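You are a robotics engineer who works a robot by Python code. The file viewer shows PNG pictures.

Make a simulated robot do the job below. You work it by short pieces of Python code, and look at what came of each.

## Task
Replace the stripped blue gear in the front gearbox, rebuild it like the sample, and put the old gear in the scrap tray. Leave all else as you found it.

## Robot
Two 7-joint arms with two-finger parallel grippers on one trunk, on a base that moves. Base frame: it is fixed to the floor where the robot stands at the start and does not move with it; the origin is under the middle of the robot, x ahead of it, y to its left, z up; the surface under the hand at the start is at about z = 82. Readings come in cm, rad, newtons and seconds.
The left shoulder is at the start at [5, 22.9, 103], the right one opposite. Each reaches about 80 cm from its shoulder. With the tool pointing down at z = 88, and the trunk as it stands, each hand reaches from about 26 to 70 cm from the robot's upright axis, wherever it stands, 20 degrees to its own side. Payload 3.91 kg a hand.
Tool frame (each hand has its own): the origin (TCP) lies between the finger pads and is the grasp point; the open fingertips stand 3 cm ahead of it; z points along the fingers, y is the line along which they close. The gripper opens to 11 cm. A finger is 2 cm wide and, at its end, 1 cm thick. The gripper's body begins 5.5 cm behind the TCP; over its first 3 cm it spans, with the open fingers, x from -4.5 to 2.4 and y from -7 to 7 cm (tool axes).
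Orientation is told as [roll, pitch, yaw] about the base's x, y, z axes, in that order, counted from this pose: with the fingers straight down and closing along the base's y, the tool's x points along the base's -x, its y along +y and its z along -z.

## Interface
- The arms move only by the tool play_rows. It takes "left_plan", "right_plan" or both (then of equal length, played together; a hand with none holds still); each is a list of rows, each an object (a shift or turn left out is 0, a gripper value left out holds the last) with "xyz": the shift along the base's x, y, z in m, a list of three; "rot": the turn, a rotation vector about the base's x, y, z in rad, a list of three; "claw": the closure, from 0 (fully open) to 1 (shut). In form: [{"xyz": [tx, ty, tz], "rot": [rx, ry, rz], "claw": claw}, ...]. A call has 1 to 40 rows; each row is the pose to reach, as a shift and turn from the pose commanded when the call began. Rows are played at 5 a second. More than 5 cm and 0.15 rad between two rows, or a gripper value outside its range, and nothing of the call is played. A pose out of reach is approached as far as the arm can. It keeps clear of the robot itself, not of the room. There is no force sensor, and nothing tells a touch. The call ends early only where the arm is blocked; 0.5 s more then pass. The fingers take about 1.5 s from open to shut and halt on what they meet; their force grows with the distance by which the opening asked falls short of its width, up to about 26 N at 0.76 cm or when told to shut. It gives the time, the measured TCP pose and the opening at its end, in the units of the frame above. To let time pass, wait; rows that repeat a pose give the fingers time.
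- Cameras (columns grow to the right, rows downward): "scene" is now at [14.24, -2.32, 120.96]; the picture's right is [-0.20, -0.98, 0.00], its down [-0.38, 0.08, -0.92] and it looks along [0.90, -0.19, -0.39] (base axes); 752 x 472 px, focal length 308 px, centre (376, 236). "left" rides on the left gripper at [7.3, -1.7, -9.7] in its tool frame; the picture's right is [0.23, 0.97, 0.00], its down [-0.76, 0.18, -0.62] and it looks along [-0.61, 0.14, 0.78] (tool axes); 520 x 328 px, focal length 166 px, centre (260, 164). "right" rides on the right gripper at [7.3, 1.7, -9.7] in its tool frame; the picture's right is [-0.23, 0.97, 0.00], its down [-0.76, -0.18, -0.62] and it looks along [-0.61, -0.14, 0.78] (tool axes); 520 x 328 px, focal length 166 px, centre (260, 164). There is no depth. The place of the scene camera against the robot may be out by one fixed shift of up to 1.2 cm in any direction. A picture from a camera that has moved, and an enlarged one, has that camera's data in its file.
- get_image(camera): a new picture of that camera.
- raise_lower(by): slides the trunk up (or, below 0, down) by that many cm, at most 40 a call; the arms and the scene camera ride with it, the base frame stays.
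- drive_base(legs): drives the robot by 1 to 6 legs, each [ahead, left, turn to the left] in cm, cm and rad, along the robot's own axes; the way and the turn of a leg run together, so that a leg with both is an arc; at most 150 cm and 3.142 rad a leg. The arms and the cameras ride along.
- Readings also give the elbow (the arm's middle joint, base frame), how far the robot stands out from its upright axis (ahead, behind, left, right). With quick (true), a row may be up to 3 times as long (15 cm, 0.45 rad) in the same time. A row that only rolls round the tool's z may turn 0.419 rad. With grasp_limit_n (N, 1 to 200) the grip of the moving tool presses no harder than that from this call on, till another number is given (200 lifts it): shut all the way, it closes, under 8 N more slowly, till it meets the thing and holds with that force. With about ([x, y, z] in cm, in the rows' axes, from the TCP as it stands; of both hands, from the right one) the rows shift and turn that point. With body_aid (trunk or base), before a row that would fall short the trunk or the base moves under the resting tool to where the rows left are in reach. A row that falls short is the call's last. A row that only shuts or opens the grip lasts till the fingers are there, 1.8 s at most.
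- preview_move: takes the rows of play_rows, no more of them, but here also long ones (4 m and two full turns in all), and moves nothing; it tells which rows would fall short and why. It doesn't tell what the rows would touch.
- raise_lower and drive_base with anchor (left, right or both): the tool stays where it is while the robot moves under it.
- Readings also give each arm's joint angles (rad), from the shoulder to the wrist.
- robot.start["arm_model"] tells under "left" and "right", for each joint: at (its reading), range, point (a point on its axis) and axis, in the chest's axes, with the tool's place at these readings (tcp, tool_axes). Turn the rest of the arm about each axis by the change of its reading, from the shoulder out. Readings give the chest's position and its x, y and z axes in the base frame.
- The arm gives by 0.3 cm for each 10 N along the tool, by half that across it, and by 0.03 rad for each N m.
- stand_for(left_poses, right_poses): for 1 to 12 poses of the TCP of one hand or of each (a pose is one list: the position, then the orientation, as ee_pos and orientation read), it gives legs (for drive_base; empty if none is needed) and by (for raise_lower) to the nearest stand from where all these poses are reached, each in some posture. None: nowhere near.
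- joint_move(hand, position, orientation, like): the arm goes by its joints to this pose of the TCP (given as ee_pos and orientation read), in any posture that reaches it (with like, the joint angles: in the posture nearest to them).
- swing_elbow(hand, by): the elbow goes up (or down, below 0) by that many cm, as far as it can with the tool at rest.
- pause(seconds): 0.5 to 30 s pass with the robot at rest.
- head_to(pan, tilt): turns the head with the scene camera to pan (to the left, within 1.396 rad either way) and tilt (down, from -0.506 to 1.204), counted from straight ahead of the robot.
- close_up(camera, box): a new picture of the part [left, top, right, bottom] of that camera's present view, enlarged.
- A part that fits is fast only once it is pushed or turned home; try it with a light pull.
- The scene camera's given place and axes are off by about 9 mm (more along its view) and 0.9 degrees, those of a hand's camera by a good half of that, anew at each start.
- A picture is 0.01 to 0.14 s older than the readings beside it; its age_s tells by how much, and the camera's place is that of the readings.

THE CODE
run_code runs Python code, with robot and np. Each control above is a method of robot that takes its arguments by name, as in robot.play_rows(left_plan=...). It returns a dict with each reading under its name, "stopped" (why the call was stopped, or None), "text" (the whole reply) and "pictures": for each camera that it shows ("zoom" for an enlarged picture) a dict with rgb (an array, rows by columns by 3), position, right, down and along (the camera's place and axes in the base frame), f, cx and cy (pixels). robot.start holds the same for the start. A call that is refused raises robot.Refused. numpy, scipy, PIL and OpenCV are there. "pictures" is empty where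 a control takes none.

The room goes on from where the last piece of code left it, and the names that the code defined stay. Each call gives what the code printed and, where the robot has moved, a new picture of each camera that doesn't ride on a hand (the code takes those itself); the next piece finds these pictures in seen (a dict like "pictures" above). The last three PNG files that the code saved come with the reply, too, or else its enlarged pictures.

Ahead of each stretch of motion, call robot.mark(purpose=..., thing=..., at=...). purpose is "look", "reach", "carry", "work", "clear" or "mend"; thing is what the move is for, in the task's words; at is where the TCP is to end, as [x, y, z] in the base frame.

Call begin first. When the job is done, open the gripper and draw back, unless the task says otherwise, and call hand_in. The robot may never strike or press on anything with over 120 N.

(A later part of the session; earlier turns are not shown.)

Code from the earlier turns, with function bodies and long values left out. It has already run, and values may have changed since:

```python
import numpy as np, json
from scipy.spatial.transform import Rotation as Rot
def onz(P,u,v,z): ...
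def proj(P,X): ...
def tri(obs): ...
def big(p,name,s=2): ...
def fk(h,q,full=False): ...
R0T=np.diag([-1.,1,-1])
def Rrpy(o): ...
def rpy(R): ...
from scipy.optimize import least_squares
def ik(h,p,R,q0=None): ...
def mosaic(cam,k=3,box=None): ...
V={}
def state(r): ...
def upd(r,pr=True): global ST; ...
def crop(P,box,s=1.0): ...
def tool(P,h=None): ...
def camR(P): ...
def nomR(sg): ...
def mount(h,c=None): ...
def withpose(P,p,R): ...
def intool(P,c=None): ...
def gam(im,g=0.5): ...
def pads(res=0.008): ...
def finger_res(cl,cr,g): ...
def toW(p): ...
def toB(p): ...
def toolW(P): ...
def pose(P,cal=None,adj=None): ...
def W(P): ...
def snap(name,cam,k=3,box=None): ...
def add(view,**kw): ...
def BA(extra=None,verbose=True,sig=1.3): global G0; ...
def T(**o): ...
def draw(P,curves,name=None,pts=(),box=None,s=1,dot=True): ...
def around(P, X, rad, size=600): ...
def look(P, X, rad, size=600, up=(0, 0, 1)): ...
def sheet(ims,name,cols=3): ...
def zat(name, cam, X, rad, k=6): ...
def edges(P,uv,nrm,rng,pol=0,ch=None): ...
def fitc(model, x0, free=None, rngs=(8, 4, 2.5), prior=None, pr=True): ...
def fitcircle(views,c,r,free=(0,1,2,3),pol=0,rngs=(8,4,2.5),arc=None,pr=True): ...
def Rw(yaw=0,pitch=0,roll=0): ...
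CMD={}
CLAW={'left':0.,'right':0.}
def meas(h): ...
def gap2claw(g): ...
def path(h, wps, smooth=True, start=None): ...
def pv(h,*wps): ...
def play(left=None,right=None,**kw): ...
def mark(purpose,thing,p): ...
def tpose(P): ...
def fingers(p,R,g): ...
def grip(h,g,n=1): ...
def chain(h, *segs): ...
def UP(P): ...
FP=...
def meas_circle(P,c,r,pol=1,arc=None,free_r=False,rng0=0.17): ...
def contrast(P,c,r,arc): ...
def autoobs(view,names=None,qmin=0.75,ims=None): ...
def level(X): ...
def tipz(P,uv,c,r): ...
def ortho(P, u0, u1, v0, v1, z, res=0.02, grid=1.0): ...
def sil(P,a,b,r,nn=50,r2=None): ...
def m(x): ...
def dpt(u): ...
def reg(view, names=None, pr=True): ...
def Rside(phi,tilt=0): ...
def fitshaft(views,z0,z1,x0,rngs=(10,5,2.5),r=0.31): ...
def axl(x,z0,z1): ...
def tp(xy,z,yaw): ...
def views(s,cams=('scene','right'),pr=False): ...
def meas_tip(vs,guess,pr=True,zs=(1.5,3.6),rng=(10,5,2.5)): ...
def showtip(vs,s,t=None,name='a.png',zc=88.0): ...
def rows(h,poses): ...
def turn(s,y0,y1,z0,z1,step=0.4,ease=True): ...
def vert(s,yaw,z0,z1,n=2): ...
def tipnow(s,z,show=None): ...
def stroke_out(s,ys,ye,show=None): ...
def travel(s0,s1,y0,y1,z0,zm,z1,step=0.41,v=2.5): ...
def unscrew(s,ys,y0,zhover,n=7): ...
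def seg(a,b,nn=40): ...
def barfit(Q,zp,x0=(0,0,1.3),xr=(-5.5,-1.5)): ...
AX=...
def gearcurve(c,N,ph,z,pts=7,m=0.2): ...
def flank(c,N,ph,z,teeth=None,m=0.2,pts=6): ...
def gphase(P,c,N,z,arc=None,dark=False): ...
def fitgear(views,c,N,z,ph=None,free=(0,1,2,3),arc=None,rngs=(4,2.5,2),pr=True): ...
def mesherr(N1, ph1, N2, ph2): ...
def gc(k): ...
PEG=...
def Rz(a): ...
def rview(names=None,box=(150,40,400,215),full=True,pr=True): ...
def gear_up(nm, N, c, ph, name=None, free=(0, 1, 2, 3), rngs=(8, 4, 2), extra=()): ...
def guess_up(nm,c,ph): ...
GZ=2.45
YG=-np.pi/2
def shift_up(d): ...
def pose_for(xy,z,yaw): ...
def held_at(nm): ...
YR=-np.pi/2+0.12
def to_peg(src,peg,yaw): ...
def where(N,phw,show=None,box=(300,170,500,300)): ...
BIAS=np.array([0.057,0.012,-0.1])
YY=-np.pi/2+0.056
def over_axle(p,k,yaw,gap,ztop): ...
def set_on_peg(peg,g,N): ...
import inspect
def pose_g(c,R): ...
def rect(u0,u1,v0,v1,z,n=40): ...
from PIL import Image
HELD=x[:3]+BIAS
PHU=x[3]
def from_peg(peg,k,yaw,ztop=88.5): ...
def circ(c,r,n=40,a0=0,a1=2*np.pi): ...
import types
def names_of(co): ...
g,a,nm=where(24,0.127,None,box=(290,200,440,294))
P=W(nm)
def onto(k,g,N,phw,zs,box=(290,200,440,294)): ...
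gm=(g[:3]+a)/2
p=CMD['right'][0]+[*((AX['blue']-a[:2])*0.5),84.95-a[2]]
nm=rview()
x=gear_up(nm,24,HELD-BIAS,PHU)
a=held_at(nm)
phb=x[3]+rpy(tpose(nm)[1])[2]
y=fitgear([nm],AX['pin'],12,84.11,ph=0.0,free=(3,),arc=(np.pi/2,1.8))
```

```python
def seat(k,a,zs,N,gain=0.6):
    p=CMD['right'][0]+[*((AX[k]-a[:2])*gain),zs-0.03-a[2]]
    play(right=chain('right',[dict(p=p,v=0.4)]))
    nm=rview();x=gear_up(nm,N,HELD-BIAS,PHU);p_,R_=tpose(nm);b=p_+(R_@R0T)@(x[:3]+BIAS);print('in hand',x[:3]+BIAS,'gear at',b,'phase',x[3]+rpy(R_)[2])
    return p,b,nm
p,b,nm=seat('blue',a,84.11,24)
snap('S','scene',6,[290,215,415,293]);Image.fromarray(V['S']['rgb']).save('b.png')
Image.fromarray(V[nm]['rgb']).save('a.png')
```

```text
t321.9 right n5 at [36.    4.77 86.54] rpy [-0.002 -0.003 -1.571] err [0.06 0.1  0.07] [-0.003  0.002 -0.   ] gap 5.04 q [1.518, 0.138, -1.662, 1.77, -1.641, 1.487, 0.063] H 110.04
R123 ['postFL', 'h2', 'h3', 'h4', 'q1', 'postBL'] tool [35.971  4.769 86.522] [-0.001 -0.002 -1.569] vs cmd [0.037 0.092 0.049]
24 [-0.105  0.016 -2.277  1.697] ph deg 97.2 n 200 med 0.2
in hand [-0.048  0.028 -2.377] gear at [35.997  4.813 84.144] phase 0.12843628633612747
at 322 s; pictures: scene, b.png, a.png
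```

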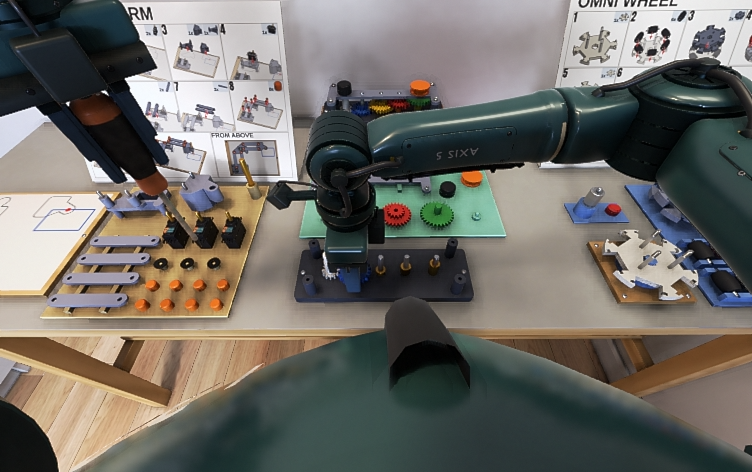

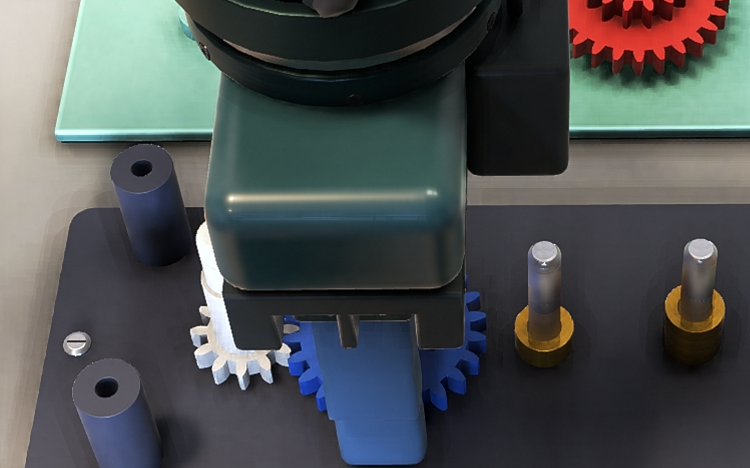

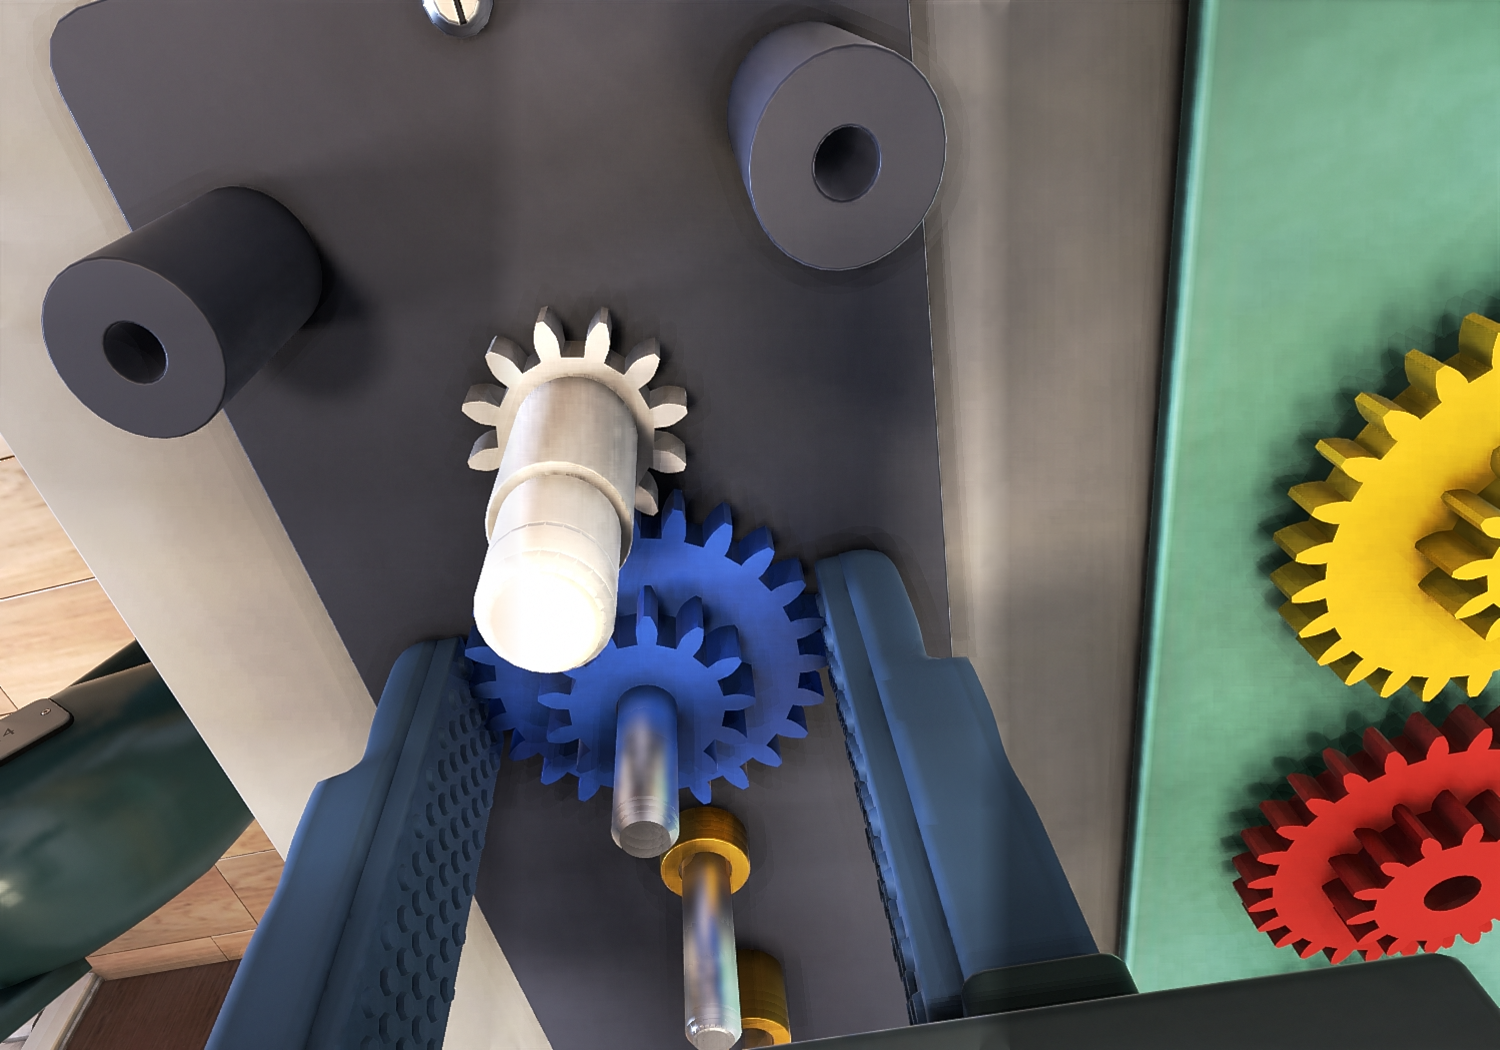

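```python
def to_hover(p,peg,yaw,gap,rel,thing,prev,ztop=83.88):
    d=np.r_[PEG[peg]-p[:2],0]
    mark('clear',prev,[*p[:2],91.3])
    play(right=chain('right',rel))
    mark('reach',thing,np.r_[PEG[peg],ztop+GZ])
    play(right=chain('right',[dict(p=[*p[:2],max(p[2]+1.5,90.5)],v=1.8),dict(p=[*(p+d*0.1)[:2],92.2],v=2.2),dict(p=[*(p+d*0.55)[:2],92.0],R=Rw(yaw),gap=gap,v=3),dict(p=[*(p+d*0.95)[:2],90.2],v=2.2),dict(p=[*PEG[peg],ztop+4.2],v=1.3)]))
to_hover(p,'p2',YY,6.8,6.2,'yellow gear','new blue gear')
nm=rview()
c,ph=guess_up(nm,[*PEG['p2'],83.88],0.064)
x=gear_up(nm,27,c-BIAS,ph,'a.png');print(x,x[:3]+BIAS,c,ph)
snap('S1x','scene',6,[290,215,415,293]);autoobs('S1x');reg('S1x')
gb=fitgear(['S1x'],AX['blue'],24,84.11,ph=0.127,free=(2,3));gb2=fitgear(['S1x'],AX['blue'],13,84.91,ph=-0.123,free=(2,3));gp=fitgear(['S1x'],AX['pin'],12,84.11,ph=0.0,free=(2,3),arc=(np.pi,2.2))
draw(W('S1x'),[gearcurve(gb[:2],24,gb[3],gb[2]),gearcurve(gb2[:2],13,gb2[3],gb2[2]),gearcurve(gp[:2],12,gp[3],gp[2])],'b.png')
```

```text
t322.5 right n1 at [36.    4.77 86.54] rpy [-0.002 -0.003 -1.571] err [0.06 0.1  0.07] [-0.003  0.002 -0.   ] gap 6.22 q [1.518, 0.138, -1.662, 1.77, -1.641, 1.487, 0.063] H 110.04
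t325.1 right n11 at [47.69  4.38 88.17] rpy [ 0.002 -0.002 -1.518] err [-0.08  0.02  0.09] [-0.002 -0.002 -0.003] gap 6.78 q [1.536, 0.077, -1.62, 1.319, -1.595, 1.513, -0.38] H 110.04
R124 ['h1', 'H2', 'H3', 'H4', 'H5', 'postFR', 'postFL', 'postBL'] tool [47.647  4.455 88.106] [ 0.003 -0.002 -1.515] vs cmd [-0.123  0.09   0.026]
27 [ 0.064  0.042 -4.105  1.58 ] ph deg 90.5 n 323 med 0.22
[ 0.064  0.042 -4.105  1.58 ] [ 0.121  0.054 -4.205] [ 0.087  0.106 -4.226] 1.5792692017106809
reg S1x 2 [ 0.009 -0.006 -0.    -0.    -0.     0.   ] 0.2
24 [35.968  4.787 84.123  0.128] ph deg 7.3 n 265 med 0.51
13 [35.968  4.787 84.922 -0.127] ph deg -7.3 n 136 med 0.49
12 [35.97   8.39  84.094  0.018] ph deg 1.1 n 102 med 0.26
at 325 s; pictures: scene, a.png, b.png
```

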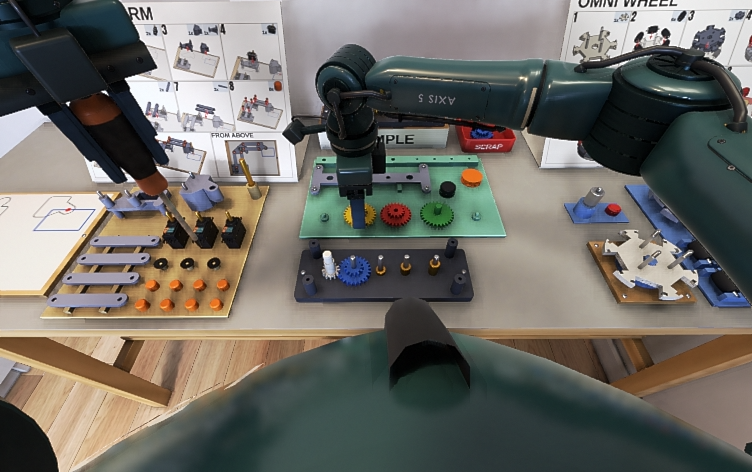

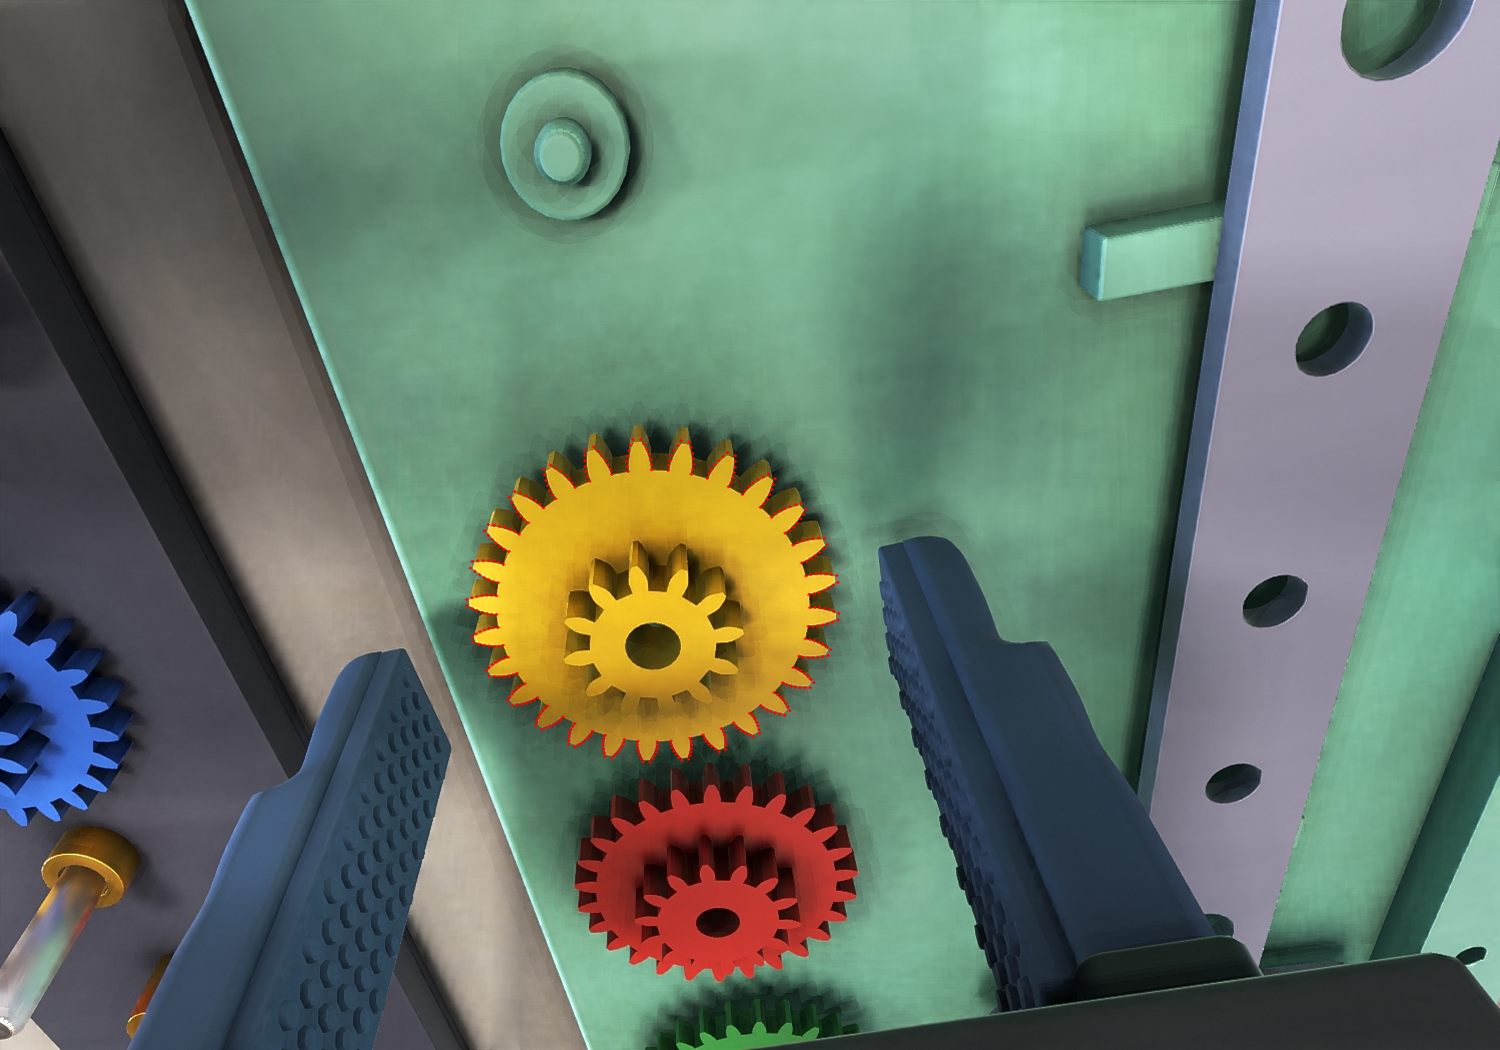

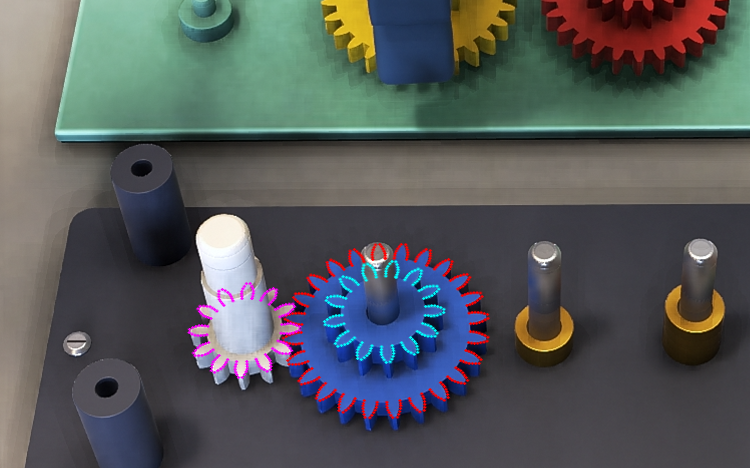

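```python
def take(x,N,close):
    global HELD,PHU
    h=x[:3]+BIAS
    p=shift_up([h[0]*0.9,h[1]*0.9,h[2]+GZ])
    play(right=chain('right',[dict(p=p,v=0.9)],close))
    nm=rview(full=False);x=gear_up(nm,N,[0,0,-2.35],x[3]);HELD=x[:3]+BIAS;PHU=x[3];print('held',HELD,PHU)
    assert np.abs(HELD[:2]).max()<0.25 and abs(HELD[2]+GZ)<0.2
take(x,27,4.8)
yaw=0.058-PHU;print(yaw,YY,'mesh',mesherr(13,-0.127,27,0.058))
mark('carry','yellow gear onto its axle',pose_for(AX['yel'],84.91,yaw)['p'])
from_peg('p2','yel',yaw)
g,a,nm=where(27,0.058,'b.png',box=(310,200,460,294))
x=gear_up(nm,27,HELD-BIAS,PHU,'a.png');print(x[:3]+BIAS,HELD)
print('axle',AX['yel'])
```

```text
t326.4 right n3 at [47.81  4.27 86.26] rpy [ 0.002  0.    -1.518] err [-0.02  0.01 -0.06] [ 0.    -0.002 -0.003] gap 5.62 q [1.508, 0.079, -1.637, 1.311, -1.616, 1.485, -0.389] H 110.04
R125 [] tool [47.846  4.244 86.258] [ 0.003 -0.001 -1.518] vs cmd [ 0.021 -0.015 -0.067]
27 [-0.121  0.009 -2.369  1.578] ph deg 90.4 n 315 med 0.24
held [-0.064  0.021 -2.469] 1.5784770994118509
-1.5204770994118508 -1.5147963267948965 mesh -0.013528170162810493
t328.9 right n11 at [35.91  0.68 91.02] rpy [-0.002  0.    -1.526] err [-0.03 -0.04  0.05] [-0.     0.002 -0.006] gap 5.65 q [1.583, 0.278, -1.583, 1.895, -1.562, 1.559, 0.002] H 110.04
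R126 ['postFR', 'postBR', 'h1', 'h2', 'h3', 'h4'] tool [35.947  0.671 91.039] [-0.002 -0.001 -1.525] vs cmd [ 0.005 -0.048  0.069]
held by hand cam [35.961  0.734 88.569] with scene [35.937  0.757 88.615  0.054]
27 [-0.121  0.008 -2.372  1.578] ph deg 90.4 n 308 med 0.24
[-0.064  0.02  -2.472] [-0.064  0.021 -2.469]
axle [35.96   0.784]
at 329 s; pictures: scene, b.png, a.png
```

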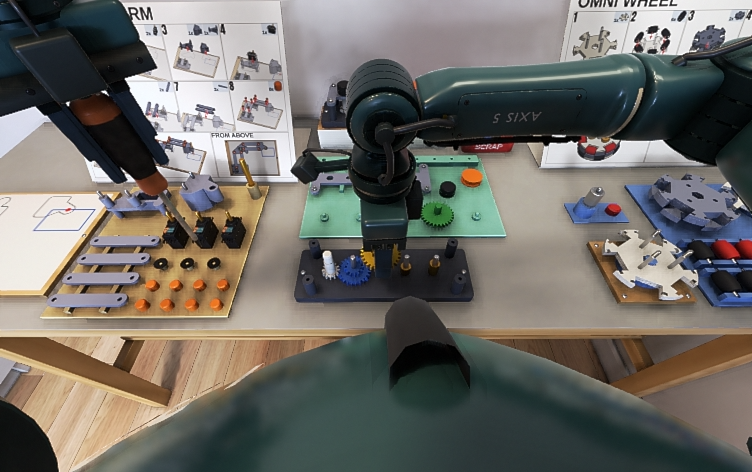

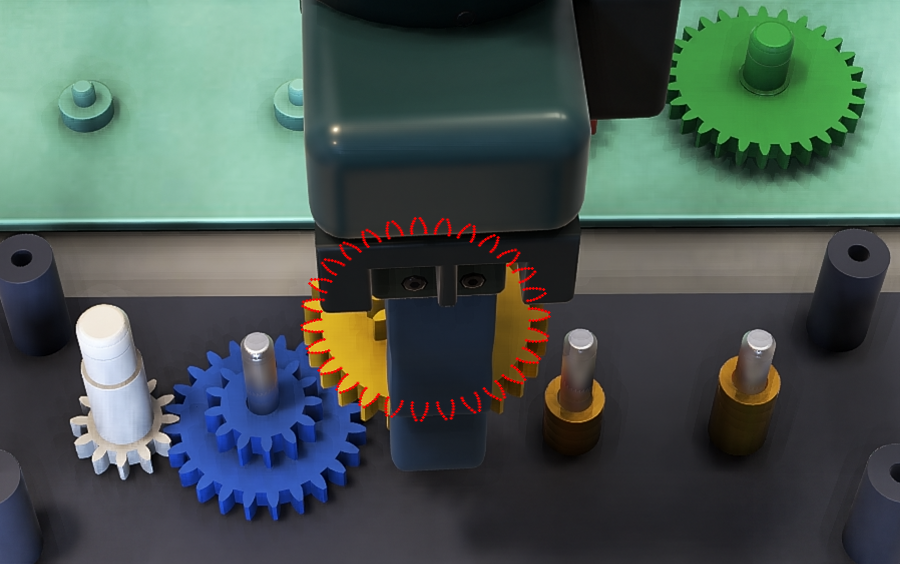

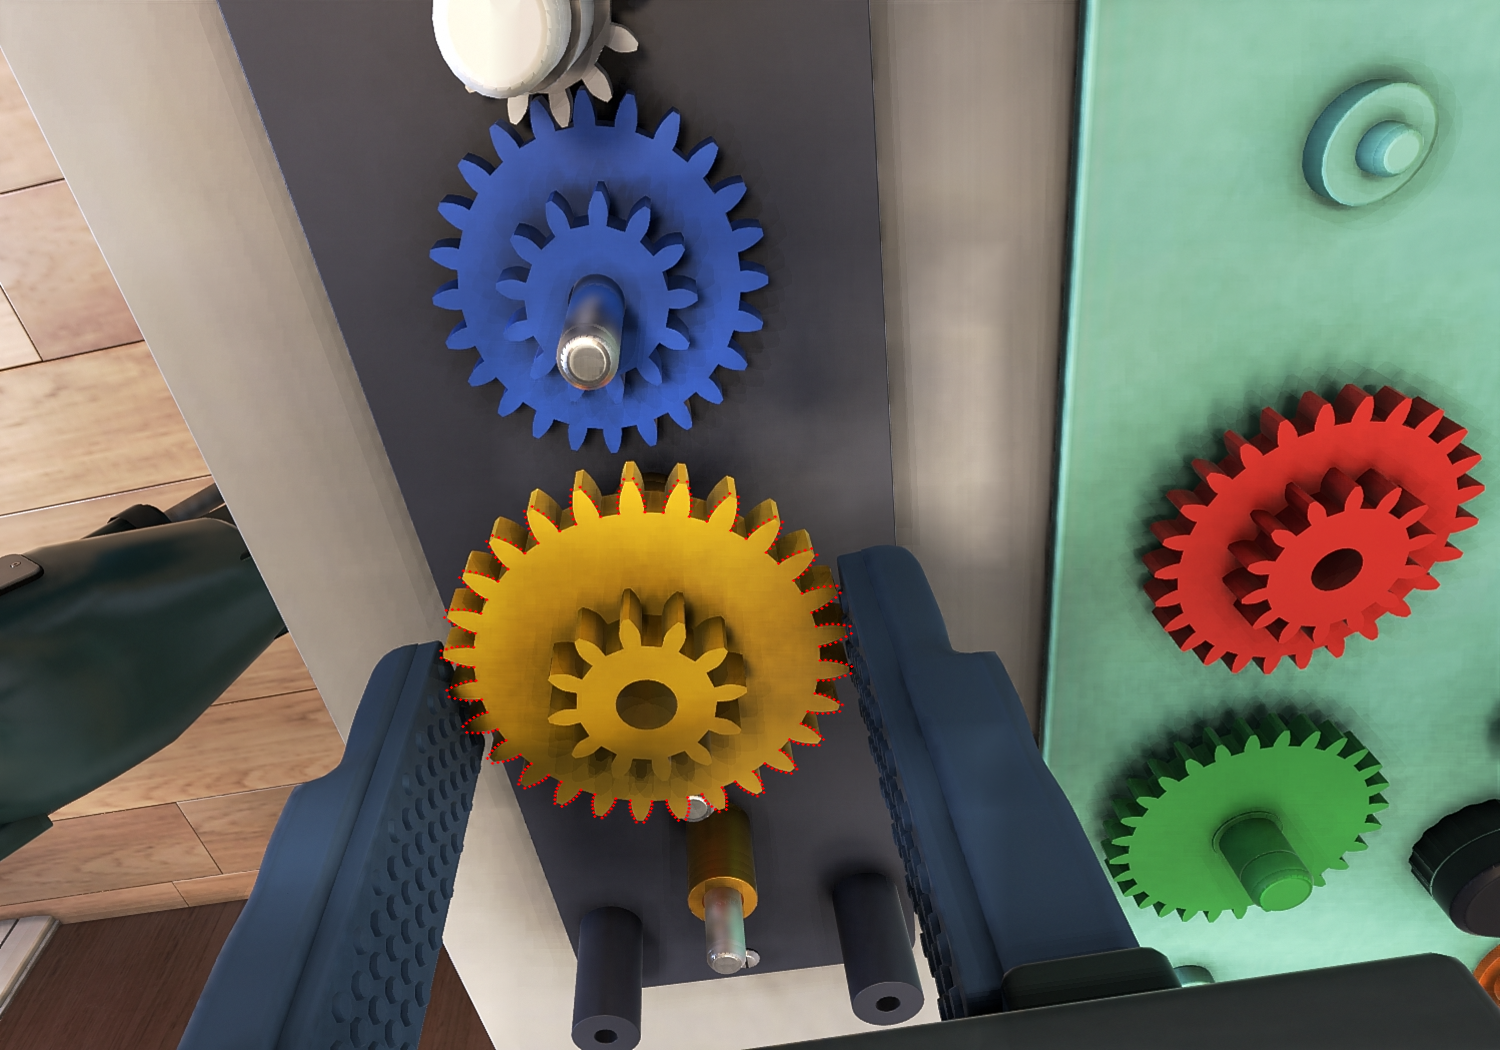

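```python
def down_to(k,a,zs,N,pre=(-0.04,0)):
    p0=CMD['right'][0];p=p0+[*((AX[k]-a[:2])*0.6+pre),zs-0.02-a[2]]
    f=0.75/(p0[2]-p[2])
    play(right=chain('right',[dict(p=p+(p0-p)*min(f,0.9),v=0.9),dict(p=p,v=0.4)]))
    nm=rview();x=gear_up(nm,N,HELD-BIAS,PHU,'a.png');p_,R_=tpose(nm);b=p_+(R_@R0T)@(x[:3]+BIAS);print('in hand',x[:3]+BIAS,'gear at',b,'phase',x[3]+rpy(R_)[2])
    return p,b,nm
a=onto('yel',(g[:3]+a)/2,27,0.058,84.91)
p,b,nm=down_to('yel',a,84.91,27)
```

```text
t330.1 right n5 at [35.9   0.87 90.01] rpy [-0.001 -0.001 -1.526] err [-0.05  0.11  0.08] [-0.001  0.001 -0.006] gap 5.65 q [1.566, 0.272, -1.6, 1.894, -1.585, 1.543, 0.003] H 110.04
R127 ['h1', 'h2', 'h3', 'h4'] tool [35.974  0.796 89.928] [-0.002 -0.    -1.525] vs cmd [0.02  0.038 0.001]
27 [-0.122  0.008 -2.369  1.579] ph deg 90.5 n 309 med 0.24
in hand [-0.065  0.02  -2.469] was [-0.064  0.021 -2.469] at [35.987  0.86  87.458]
t331.8 right n6 at [35.95  0.68 87.32] rpy [-0.002  0.    -1.525] err [ 0.05 -0.03 -0.04] [-0.     0.002 -0.005] gap 5.65 q [1.522, 0.274, -1.642, 1.888, -1.641, 1.506, 0.002] H 110.04
R128 ['h2', 'h3', 'h4'] tool [35.969  0.682 87.331] [-0.002 -0.    -1.526] vs cmd [ 0.072 -0.031 -0.028]
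27 [-0.127  0.01  -2.361  1.579] ph deg 90.4 n 303 med 0.25
in hand [-0.07   0.022 -2.461] gear at [35.984  0.752 84.869] phase 0.05307978011231329
at 332 s; pictures: scene, a.png
```

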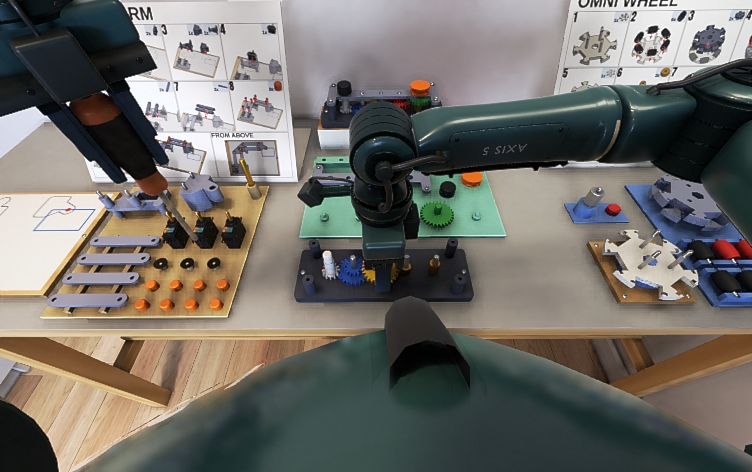

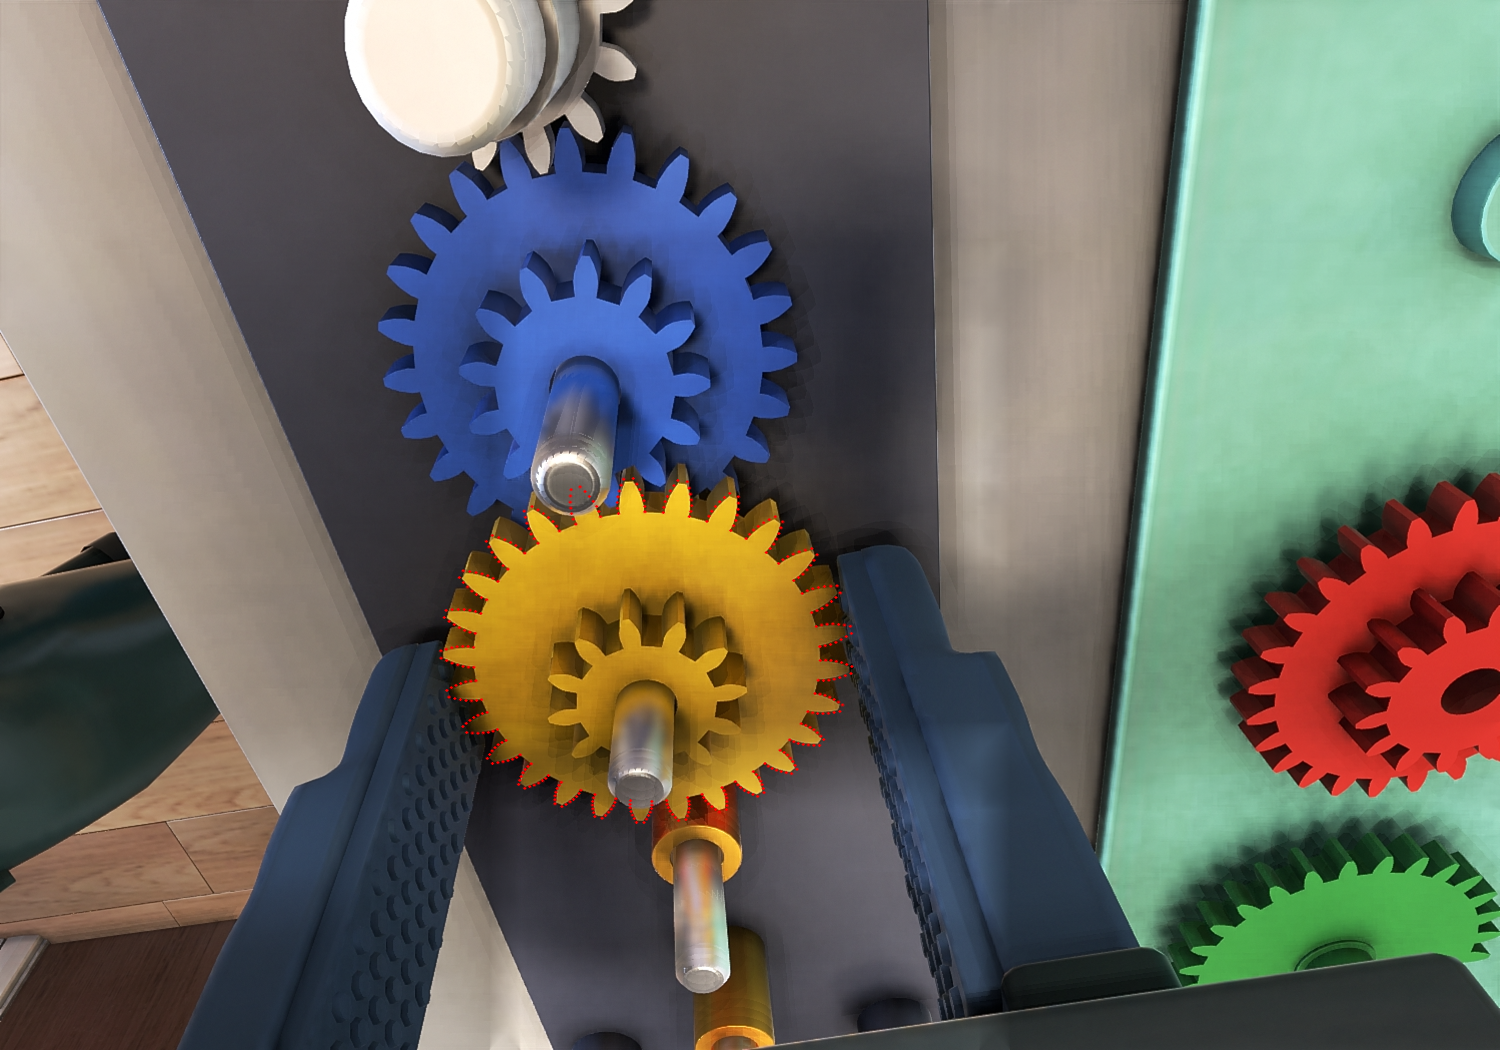

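```python
to_hover(p,'p3',YR,6.6,6.8,'red gear','yellow gear')
nm=rview()
c,ph=guess_up(nm,[*PEG['p3'],83.88],0.0)
x=gear_up(nm,26,c-BIAS,ph);print(x,x[:3]+BIAS,c,ph)
snap('S2x','scene',6,[310,215,435,293]);autoobs('S2x');reg('S2x')
gy=fitgear(['S2x'],AX['yel'],27,84.91,ph=0.054,free=(2,3));gy2=fitgear(['S2x'],AX['yel'],12,85.71,ph=0.0,free=(2,3))
draw(W('S2x'),[gearcurve(gy[:2],27,gy[3],gy[2]),gearcurve(gy2[:2],12,gy2[3],gy2[2])],'c.png')
assert abs(gy[2]-84.91)<0.1 and np.abs(x[:3]+BIAS-c).max()<0.2
take(x,26,4.6)
phw=-mesherr(12,gy2[3],26,0.0)*2*np.pi/26;yaw=phw-PHU+0.004;print(phw,yaw,YR)
assert abs(yaw-YR)<0.05
mark('carry','red gear onto its axle',pose_for(AX['red'],85.71,yaw)['p'])
from_peg('p3','red',yaw)
g,a,nm=where(26,phw,'b.png',box=(320,200,470,294))
x=gear_up(nm,26,HELD-BIAS,PHU,'a.png');print(x[:3]+BIAS,HELD)
print('axle',AX['red'],mesherr(12,gy2[3],26,g[3]))
```

```text
t332.4 right n1 at [35.94  0.69 87.31] rpy [-0.002  0.    -1.525] err [ 0.04 -0.02 -0.05] [-0.     0.002 -0.005] gap 6.83 q [1.522, 0.274, -1.641, 1.888, -1.641, 1.506, 0.002] H 110.04
t334.9 right n11 at [47.74 -2.06 87.9 ] rpy [ 0.002  0.    -1.452] err [-0.02 -0.02 -0.18] [ 0.    -0.002 -0.001] gap 6.58 q [1.527, 0.278, -1.607, 1.489, -1.611, 1.518, -0.478] H 110.04
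R129 ['h2', 'h1', 'H3', 'H4', 'H5', 'postFR'] tool [47.803 -2.05  88.045] [ 0.001  0.    -1.451] vs cmd [ 0.043 -0.01  -0.035]
26 [-0.092 -0.032 -4.059  1.453] ph deg 83.3 n 309 med 0.24
[-0.092 -0.032 -4.059  1.453] [-0.035 -0.02  -4.159] [-0.014 -0.045 -4.165] 1.451283757167471
reg S2x 1 [ 0.005 -0.008  0.002 -0.    -0.    -0.   ] 0.0
27 [35.96   0.784 84.81   0.052] ph deg 3.0 n 324 med 0.5
12 [35.96   0.784 85.607 -0.003] ph deg -0.2 n 107 med 0.27
t336.2 right n3 at [47.67 -2.15 86.31] rpy [ 0.003  0.    -1.452] err [-0.07 -0.14 -0.06] [ 0.    -0.003 -0.001] gap 5.45 q [1.501, 0.278, -1.625, 1.487, -1.635, 1.491, -0.476] H 110.04
R130 [] tool [47.719 -2.146 86.29 ] [ 0.003  0.001 -1.451] vs cmd [-0.019 -0.135 -0.081]
26 [-0.109  0.014 -2.353  1.454] ph deg 83.3 n 303 med 0.25
held [-0.052  0.026 -2.453] 1.4538520590979191
0.0013522763778421763 -1.448499782720077 -1.4507963267948965
t338.7 right n11 at [35.82 -3.19 90.84] rpy [-0.001  0.001 -1.451] err [-0.12 -0.11 -0.11] [ 0.001  0.001 -0.002] gap 5.41 q [1.6, 0.407, -1.593, 1.991, -1.55, 1.55, -0.106] H 109.65
R131 ['postFR', 'postBR', 'h1', 'h2', 'h3', 'h4'] tool [35.844 -3.228 90.907] [-0.002  0.001 -1.45 ] vs cmd [-0.086 -0.153 -0.046]
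held by hand cam [35.859 -3.172 88.454] with scene [35.833 -3.139 88.521  0.004]
26 [-0.124  0.018 -2.328  1.454] ph deg 83.3 n 296 med 0.23
[-0.067  0.03  -2.428] [-0.052  0.026 -2.453]
axle [35.95 -3.02] 0.011144802043728586
at 339 s; pictures: scene, c.png, b.png, a.png
```

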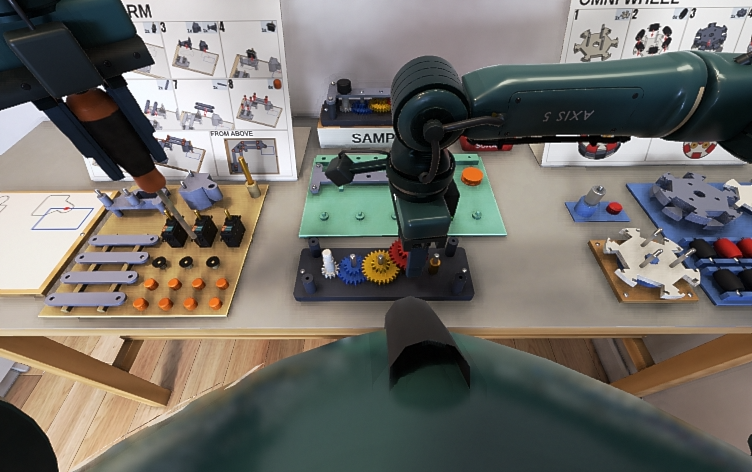

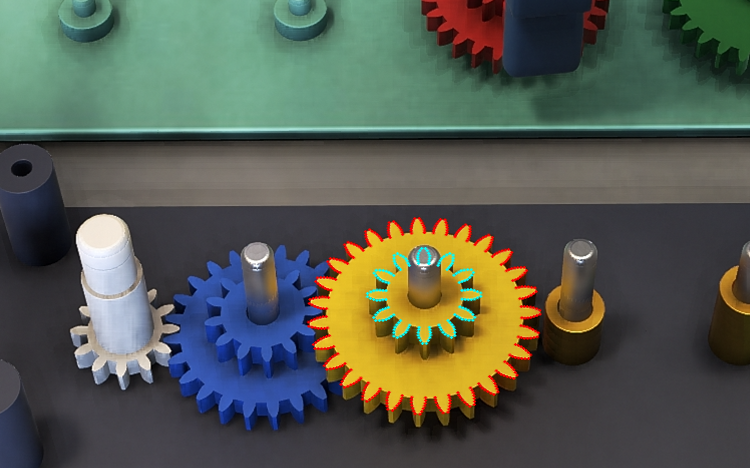

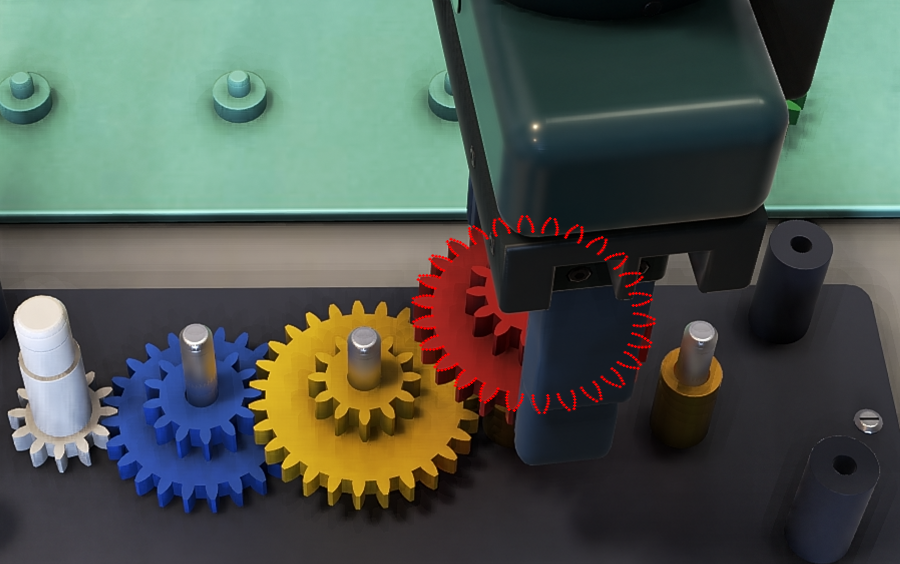

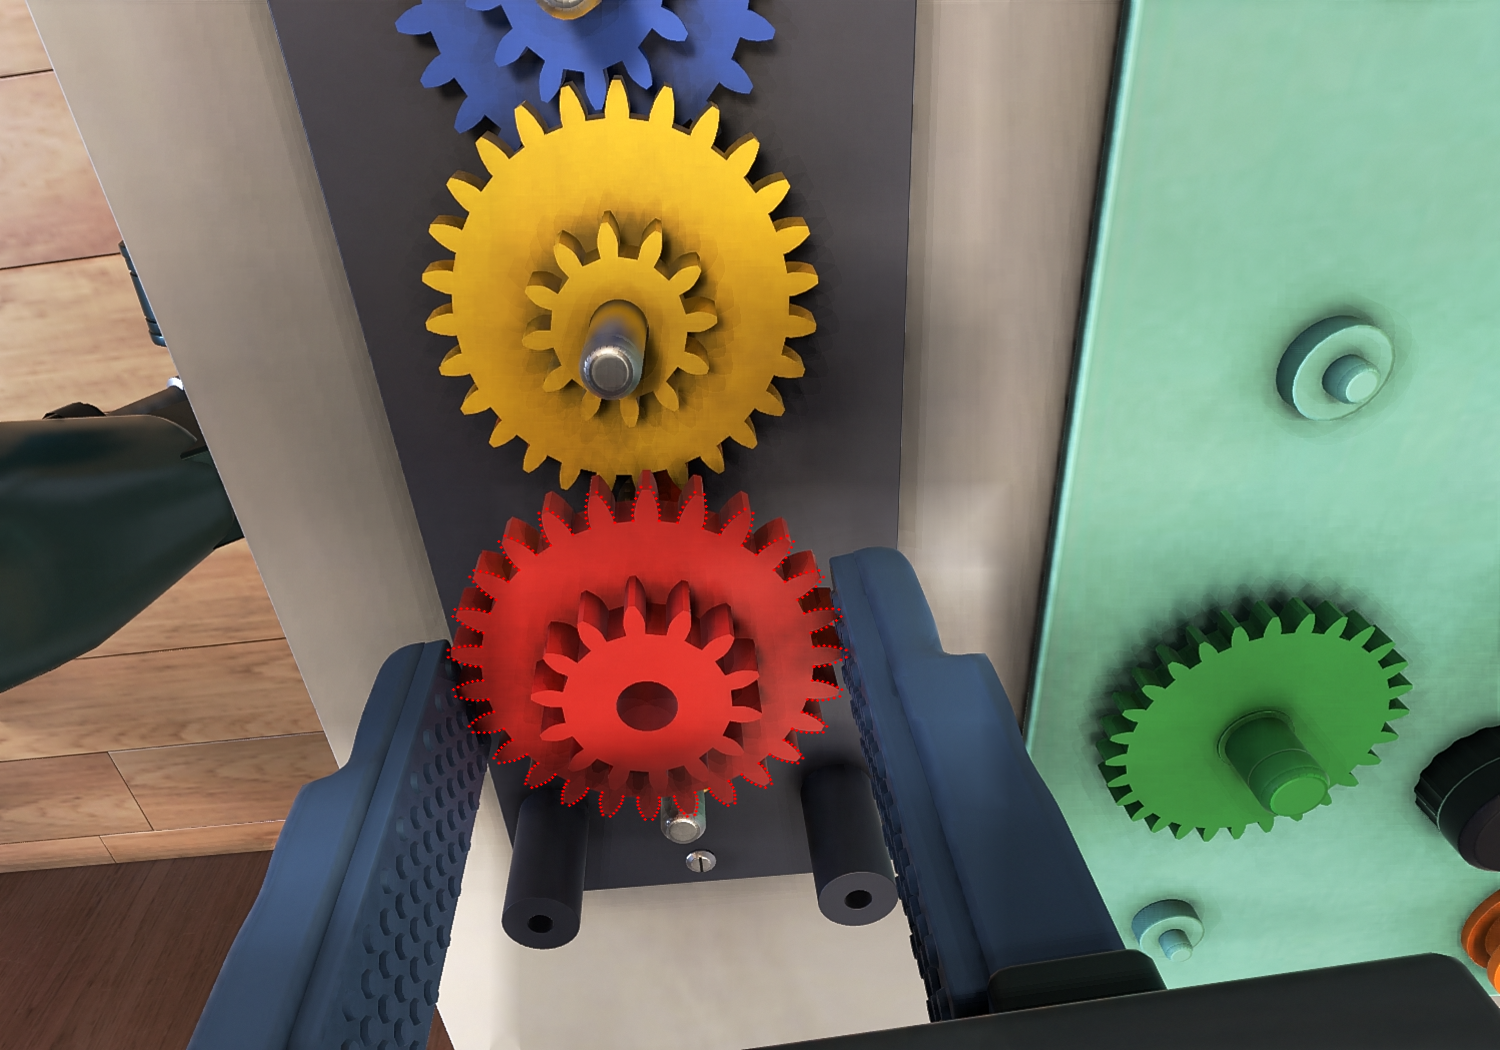

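```python
yy=fitgear([nm,'S'+nm[1:]],AX['yel'],27,84.85,ph=0.054);bb=fitgear([nm,'S'+nm[1:]],AX['blue'],13,84.9,ph=-0.127)
def nudge(k,g,z):
    p=CMD['right'][0]+[*(AX[k]-g[:2]),z-g[2]]
    play(right=[(p,CMD['right'][1],CLAW['right'])])
nudge('red',(g[:3]+a)/2,88.3)
g,a,nm=where(26,phw,None,box=(320,200,470,294));gm=(g[:3]+a)/2;print(gm[:2]-AX['red'])
assert np.linalg.norm(gm[:2]-AX['red'])<0.11
a=onto('red',np.r_[AX['red']+(gm[:2]-AX['red'])*0.7,gm[2]],26,phw,85.71)
p,b,nm=down_to('red',a,85.69,26,pre=(-0.02,0))
```

```text
27 [35.888  0.777 84.935  0.053] ph deg 3.0 n 571 med 0.28
13 [35.959  4.817 84.929 -0.121] ph deg -6.9 n 205 med 0.47
t339.2 right n1 at [35.94 -2.86 90.79] rpy [-0.001  0.001 -1.451] err [-0.1   0.08  0.02] [ 0.001  0.001 -0.002] gap 5.41 q [1.599, 0.398, -1.595, 1.983, -1.552, 1.548, -0.108] H 109.65
R132 ['postFR', 'postBR', 'h1', 'h2', 'h3', 'h4'] tool [35.956 -2.987 90.799] [-0.002  0.001 -1.45 ] vs cmd [-0.078 -0.048  0.034]
held by hand cam [35.971 -2.93  88.346] with scene [35.945 -2.903 88.405  0.005]
[0.008 0.104]
t340.5 right n5 at [36.13 -3.03 89.91] rpy [ 0.001  0.003 -1.451] err [ 0.1  -0.02 -0.03] [ 0.003 -0.001 -0.003] gap 5.41 q [1.585, 0.4, -1.607, 1.979, -1.571, 1.536, -0.112] H 109.65
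R133 ['postFR', 'postBR', 'h1', 'h2', 'h3', 'h4'] tool [36.065 -3.083 89.991] [-0.     0.003 -1.45 ] vs cmd [ 0.037 -0.072  0.051]
26 [-0.122  0.017 -2.332  1.454] ph deg 83.3 n 298 med 0.24
in hand [-0.065  0.029 -2.432] was [-0.052  0.026 -2.453] at [36.083 -3.022 87.538]
t342.0 right n6 at [35.99 -3.26 88.44] rpy [ 0.     0.    -1.453] err [ 0.07 -0.25  0.37] [ 0.     0.    -0.005] gap 5.41 q [1.557, 0.401, -1.632, 1.983, -1.611, 1.515, -0.106] H 109.63
R134 ['postFR', 'postBR', 'h2', 'h3', 'h4'] tool [35.963 -3.142 88.474] [ 0.002 -0.001 -1.452] vs cmd [ 0.035 -0.132  0.402]
26 [-0.121  0.031 -2.357  1.457] ph deg 83.5 n 125 med 0.67
in hand [-0.064  0.043 -2.457] gear at [36.003 -3.074 86.016] phase 0.004801269675448694
at 342 s; pictures: scene, a.png
```

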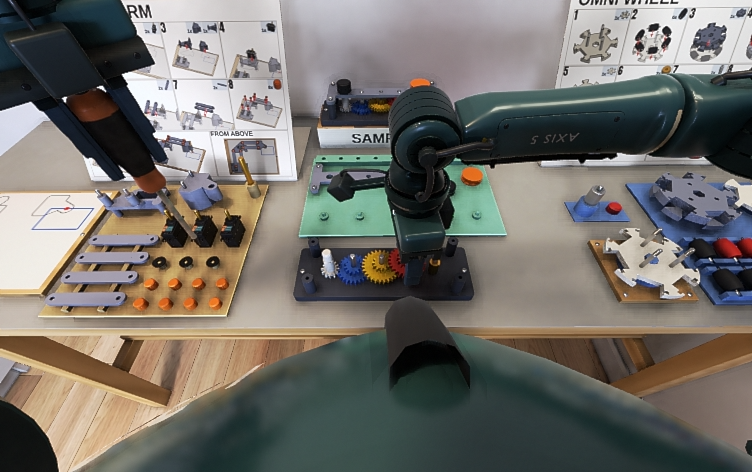

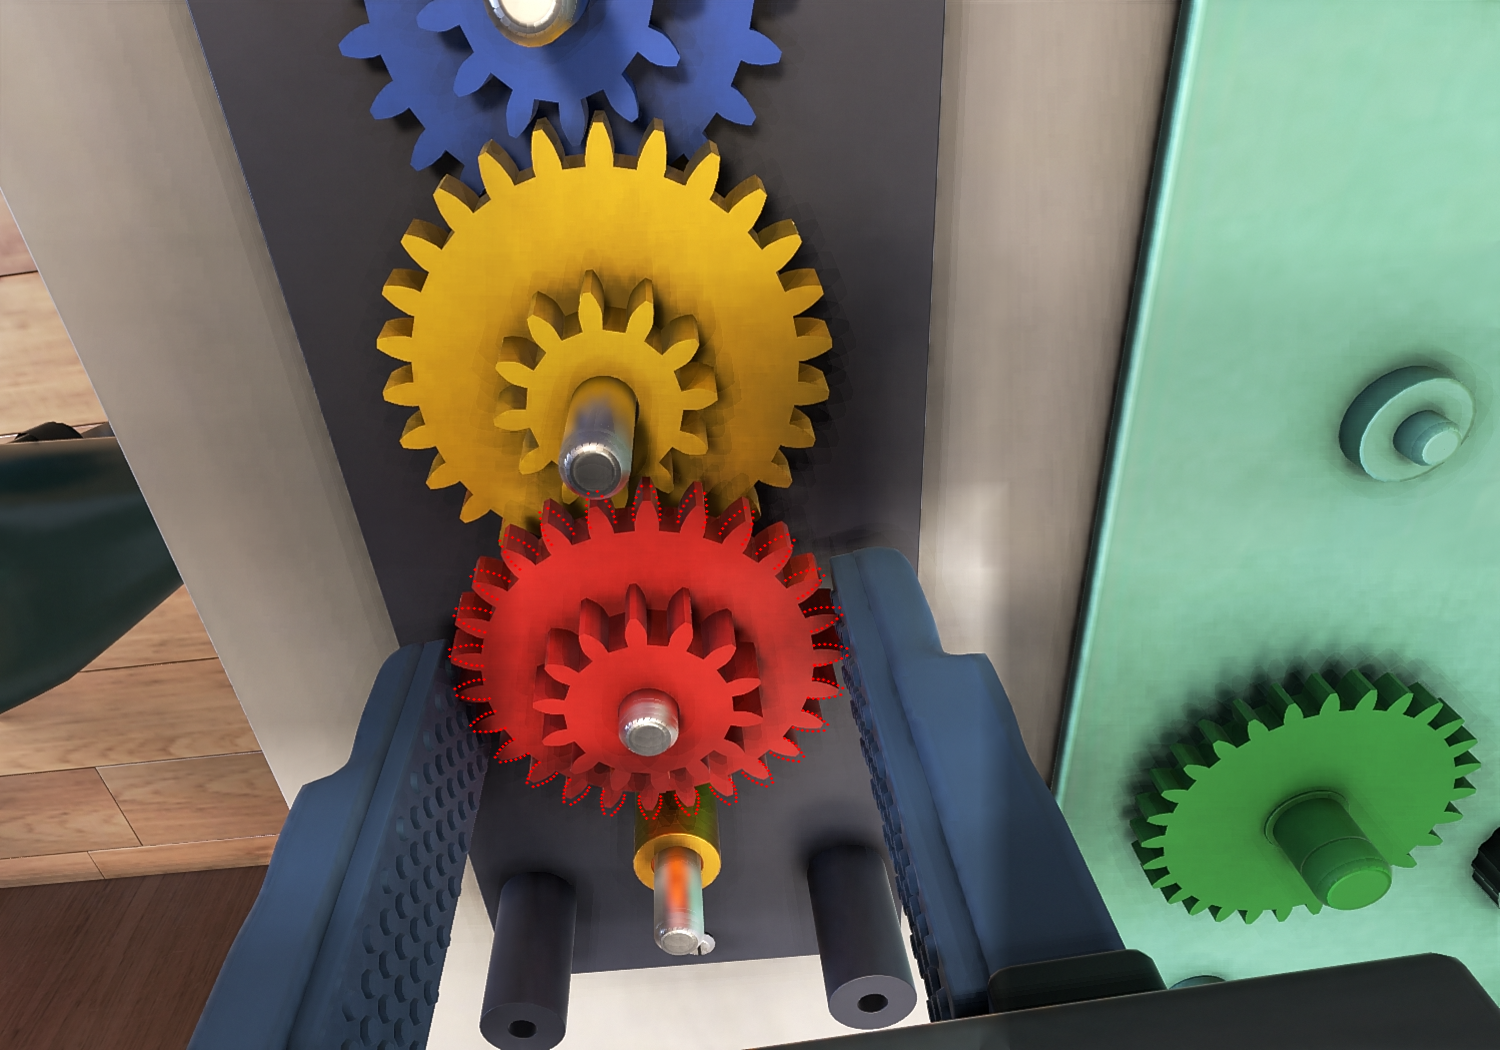

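```python
Xm=np.array([35.955,-0.42,85.7])
zat('Za','right',Xm,2.0);zat('Zb','scene',Xm,2.5);zat('Zc','left',Xm,3.0)
def fitgear6(views,x0,N,rngs=(10,5,3,2),teeth=None):
    Ps=[W(k) if isinstance(k,str) else k for k in views];x=np.array(x0,float);teeth=range(N) if teeth is None else teeth
    def pts(x):
        A=np.array(flank([0,0],N,x[3],0,list(teeth)));return (A.reshape(-1,3)@Rot.from_rotvec([x[4],x[5],0]).as_matrix().T+x[:3]).reshape(A.shape)
    for rng in rngs:
        X=pts(x);E=[]
        for P in Ps:
            uv=proj(P,X.reshape(-1,3)).reshape(len(X),-1,2);tn=np.gradient(uv,axis=1).reshape(-1,2);tn/=np.linalg.norm(tn,axis=1,keepdims=True);nr=np.stack([tn[:,1],-tn[:,0]],1)
            e,ok=edges(P,uv.reshape(-1,2),nr,rng);E.append((e,nr,ok))
        s=least_squares(lambda y:np.concatenate([((proj(P,pts(y).reshape(-1,3))-e)*nr).sum(1)[ok] for P,(e,nr,ok) in zip(Ps,E)]),x,loss='cauchy',f_scale=max(0.6,rng/4));x=s.x
    print(N,x,'n',len(s.fun),'med',np.median(np.abs(s.fun)).round(2));return x,pts(x).reshape(-1,3)
for t in (0,0.06,0.12):
    x6,cv=fitgear6([nm],[36.0,-3.1,86.05,0.004,t,0],26)
y6,cv2_=fitgear6([nm],[35.93,0.78,85.71,0.0,0,0],12)
draw(W(nm),[cv,cv2_],'a.png')
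sheet([look(W(k),Xm,2.0,600) if False else V[k]['rgb'] for k in ['Za','Zb','Zc']],'b.png') if False else None
ims=[draw(look(W(k),Xm,2.2,600),[]) for k in ['Za','Zb','Zc']];sheet(ims,'b.png')
```

```text
26 [35.974 -3.051 86.161  0.001  0.08   0.01 ] n 296 med 0.04
26 [35.974 -3.052 86.16   0.001  0.08   0.01 ] n 296 med 0.04
26 [35.974 -3.051 86.161  0.001  0.08   0.01 ] n 296 med 0.02
12 [35.981  0.977 86.223  0.01  -0.108 -0.289] n 72 med 0.55
at 342 s; pictures: a.png, b.png
```

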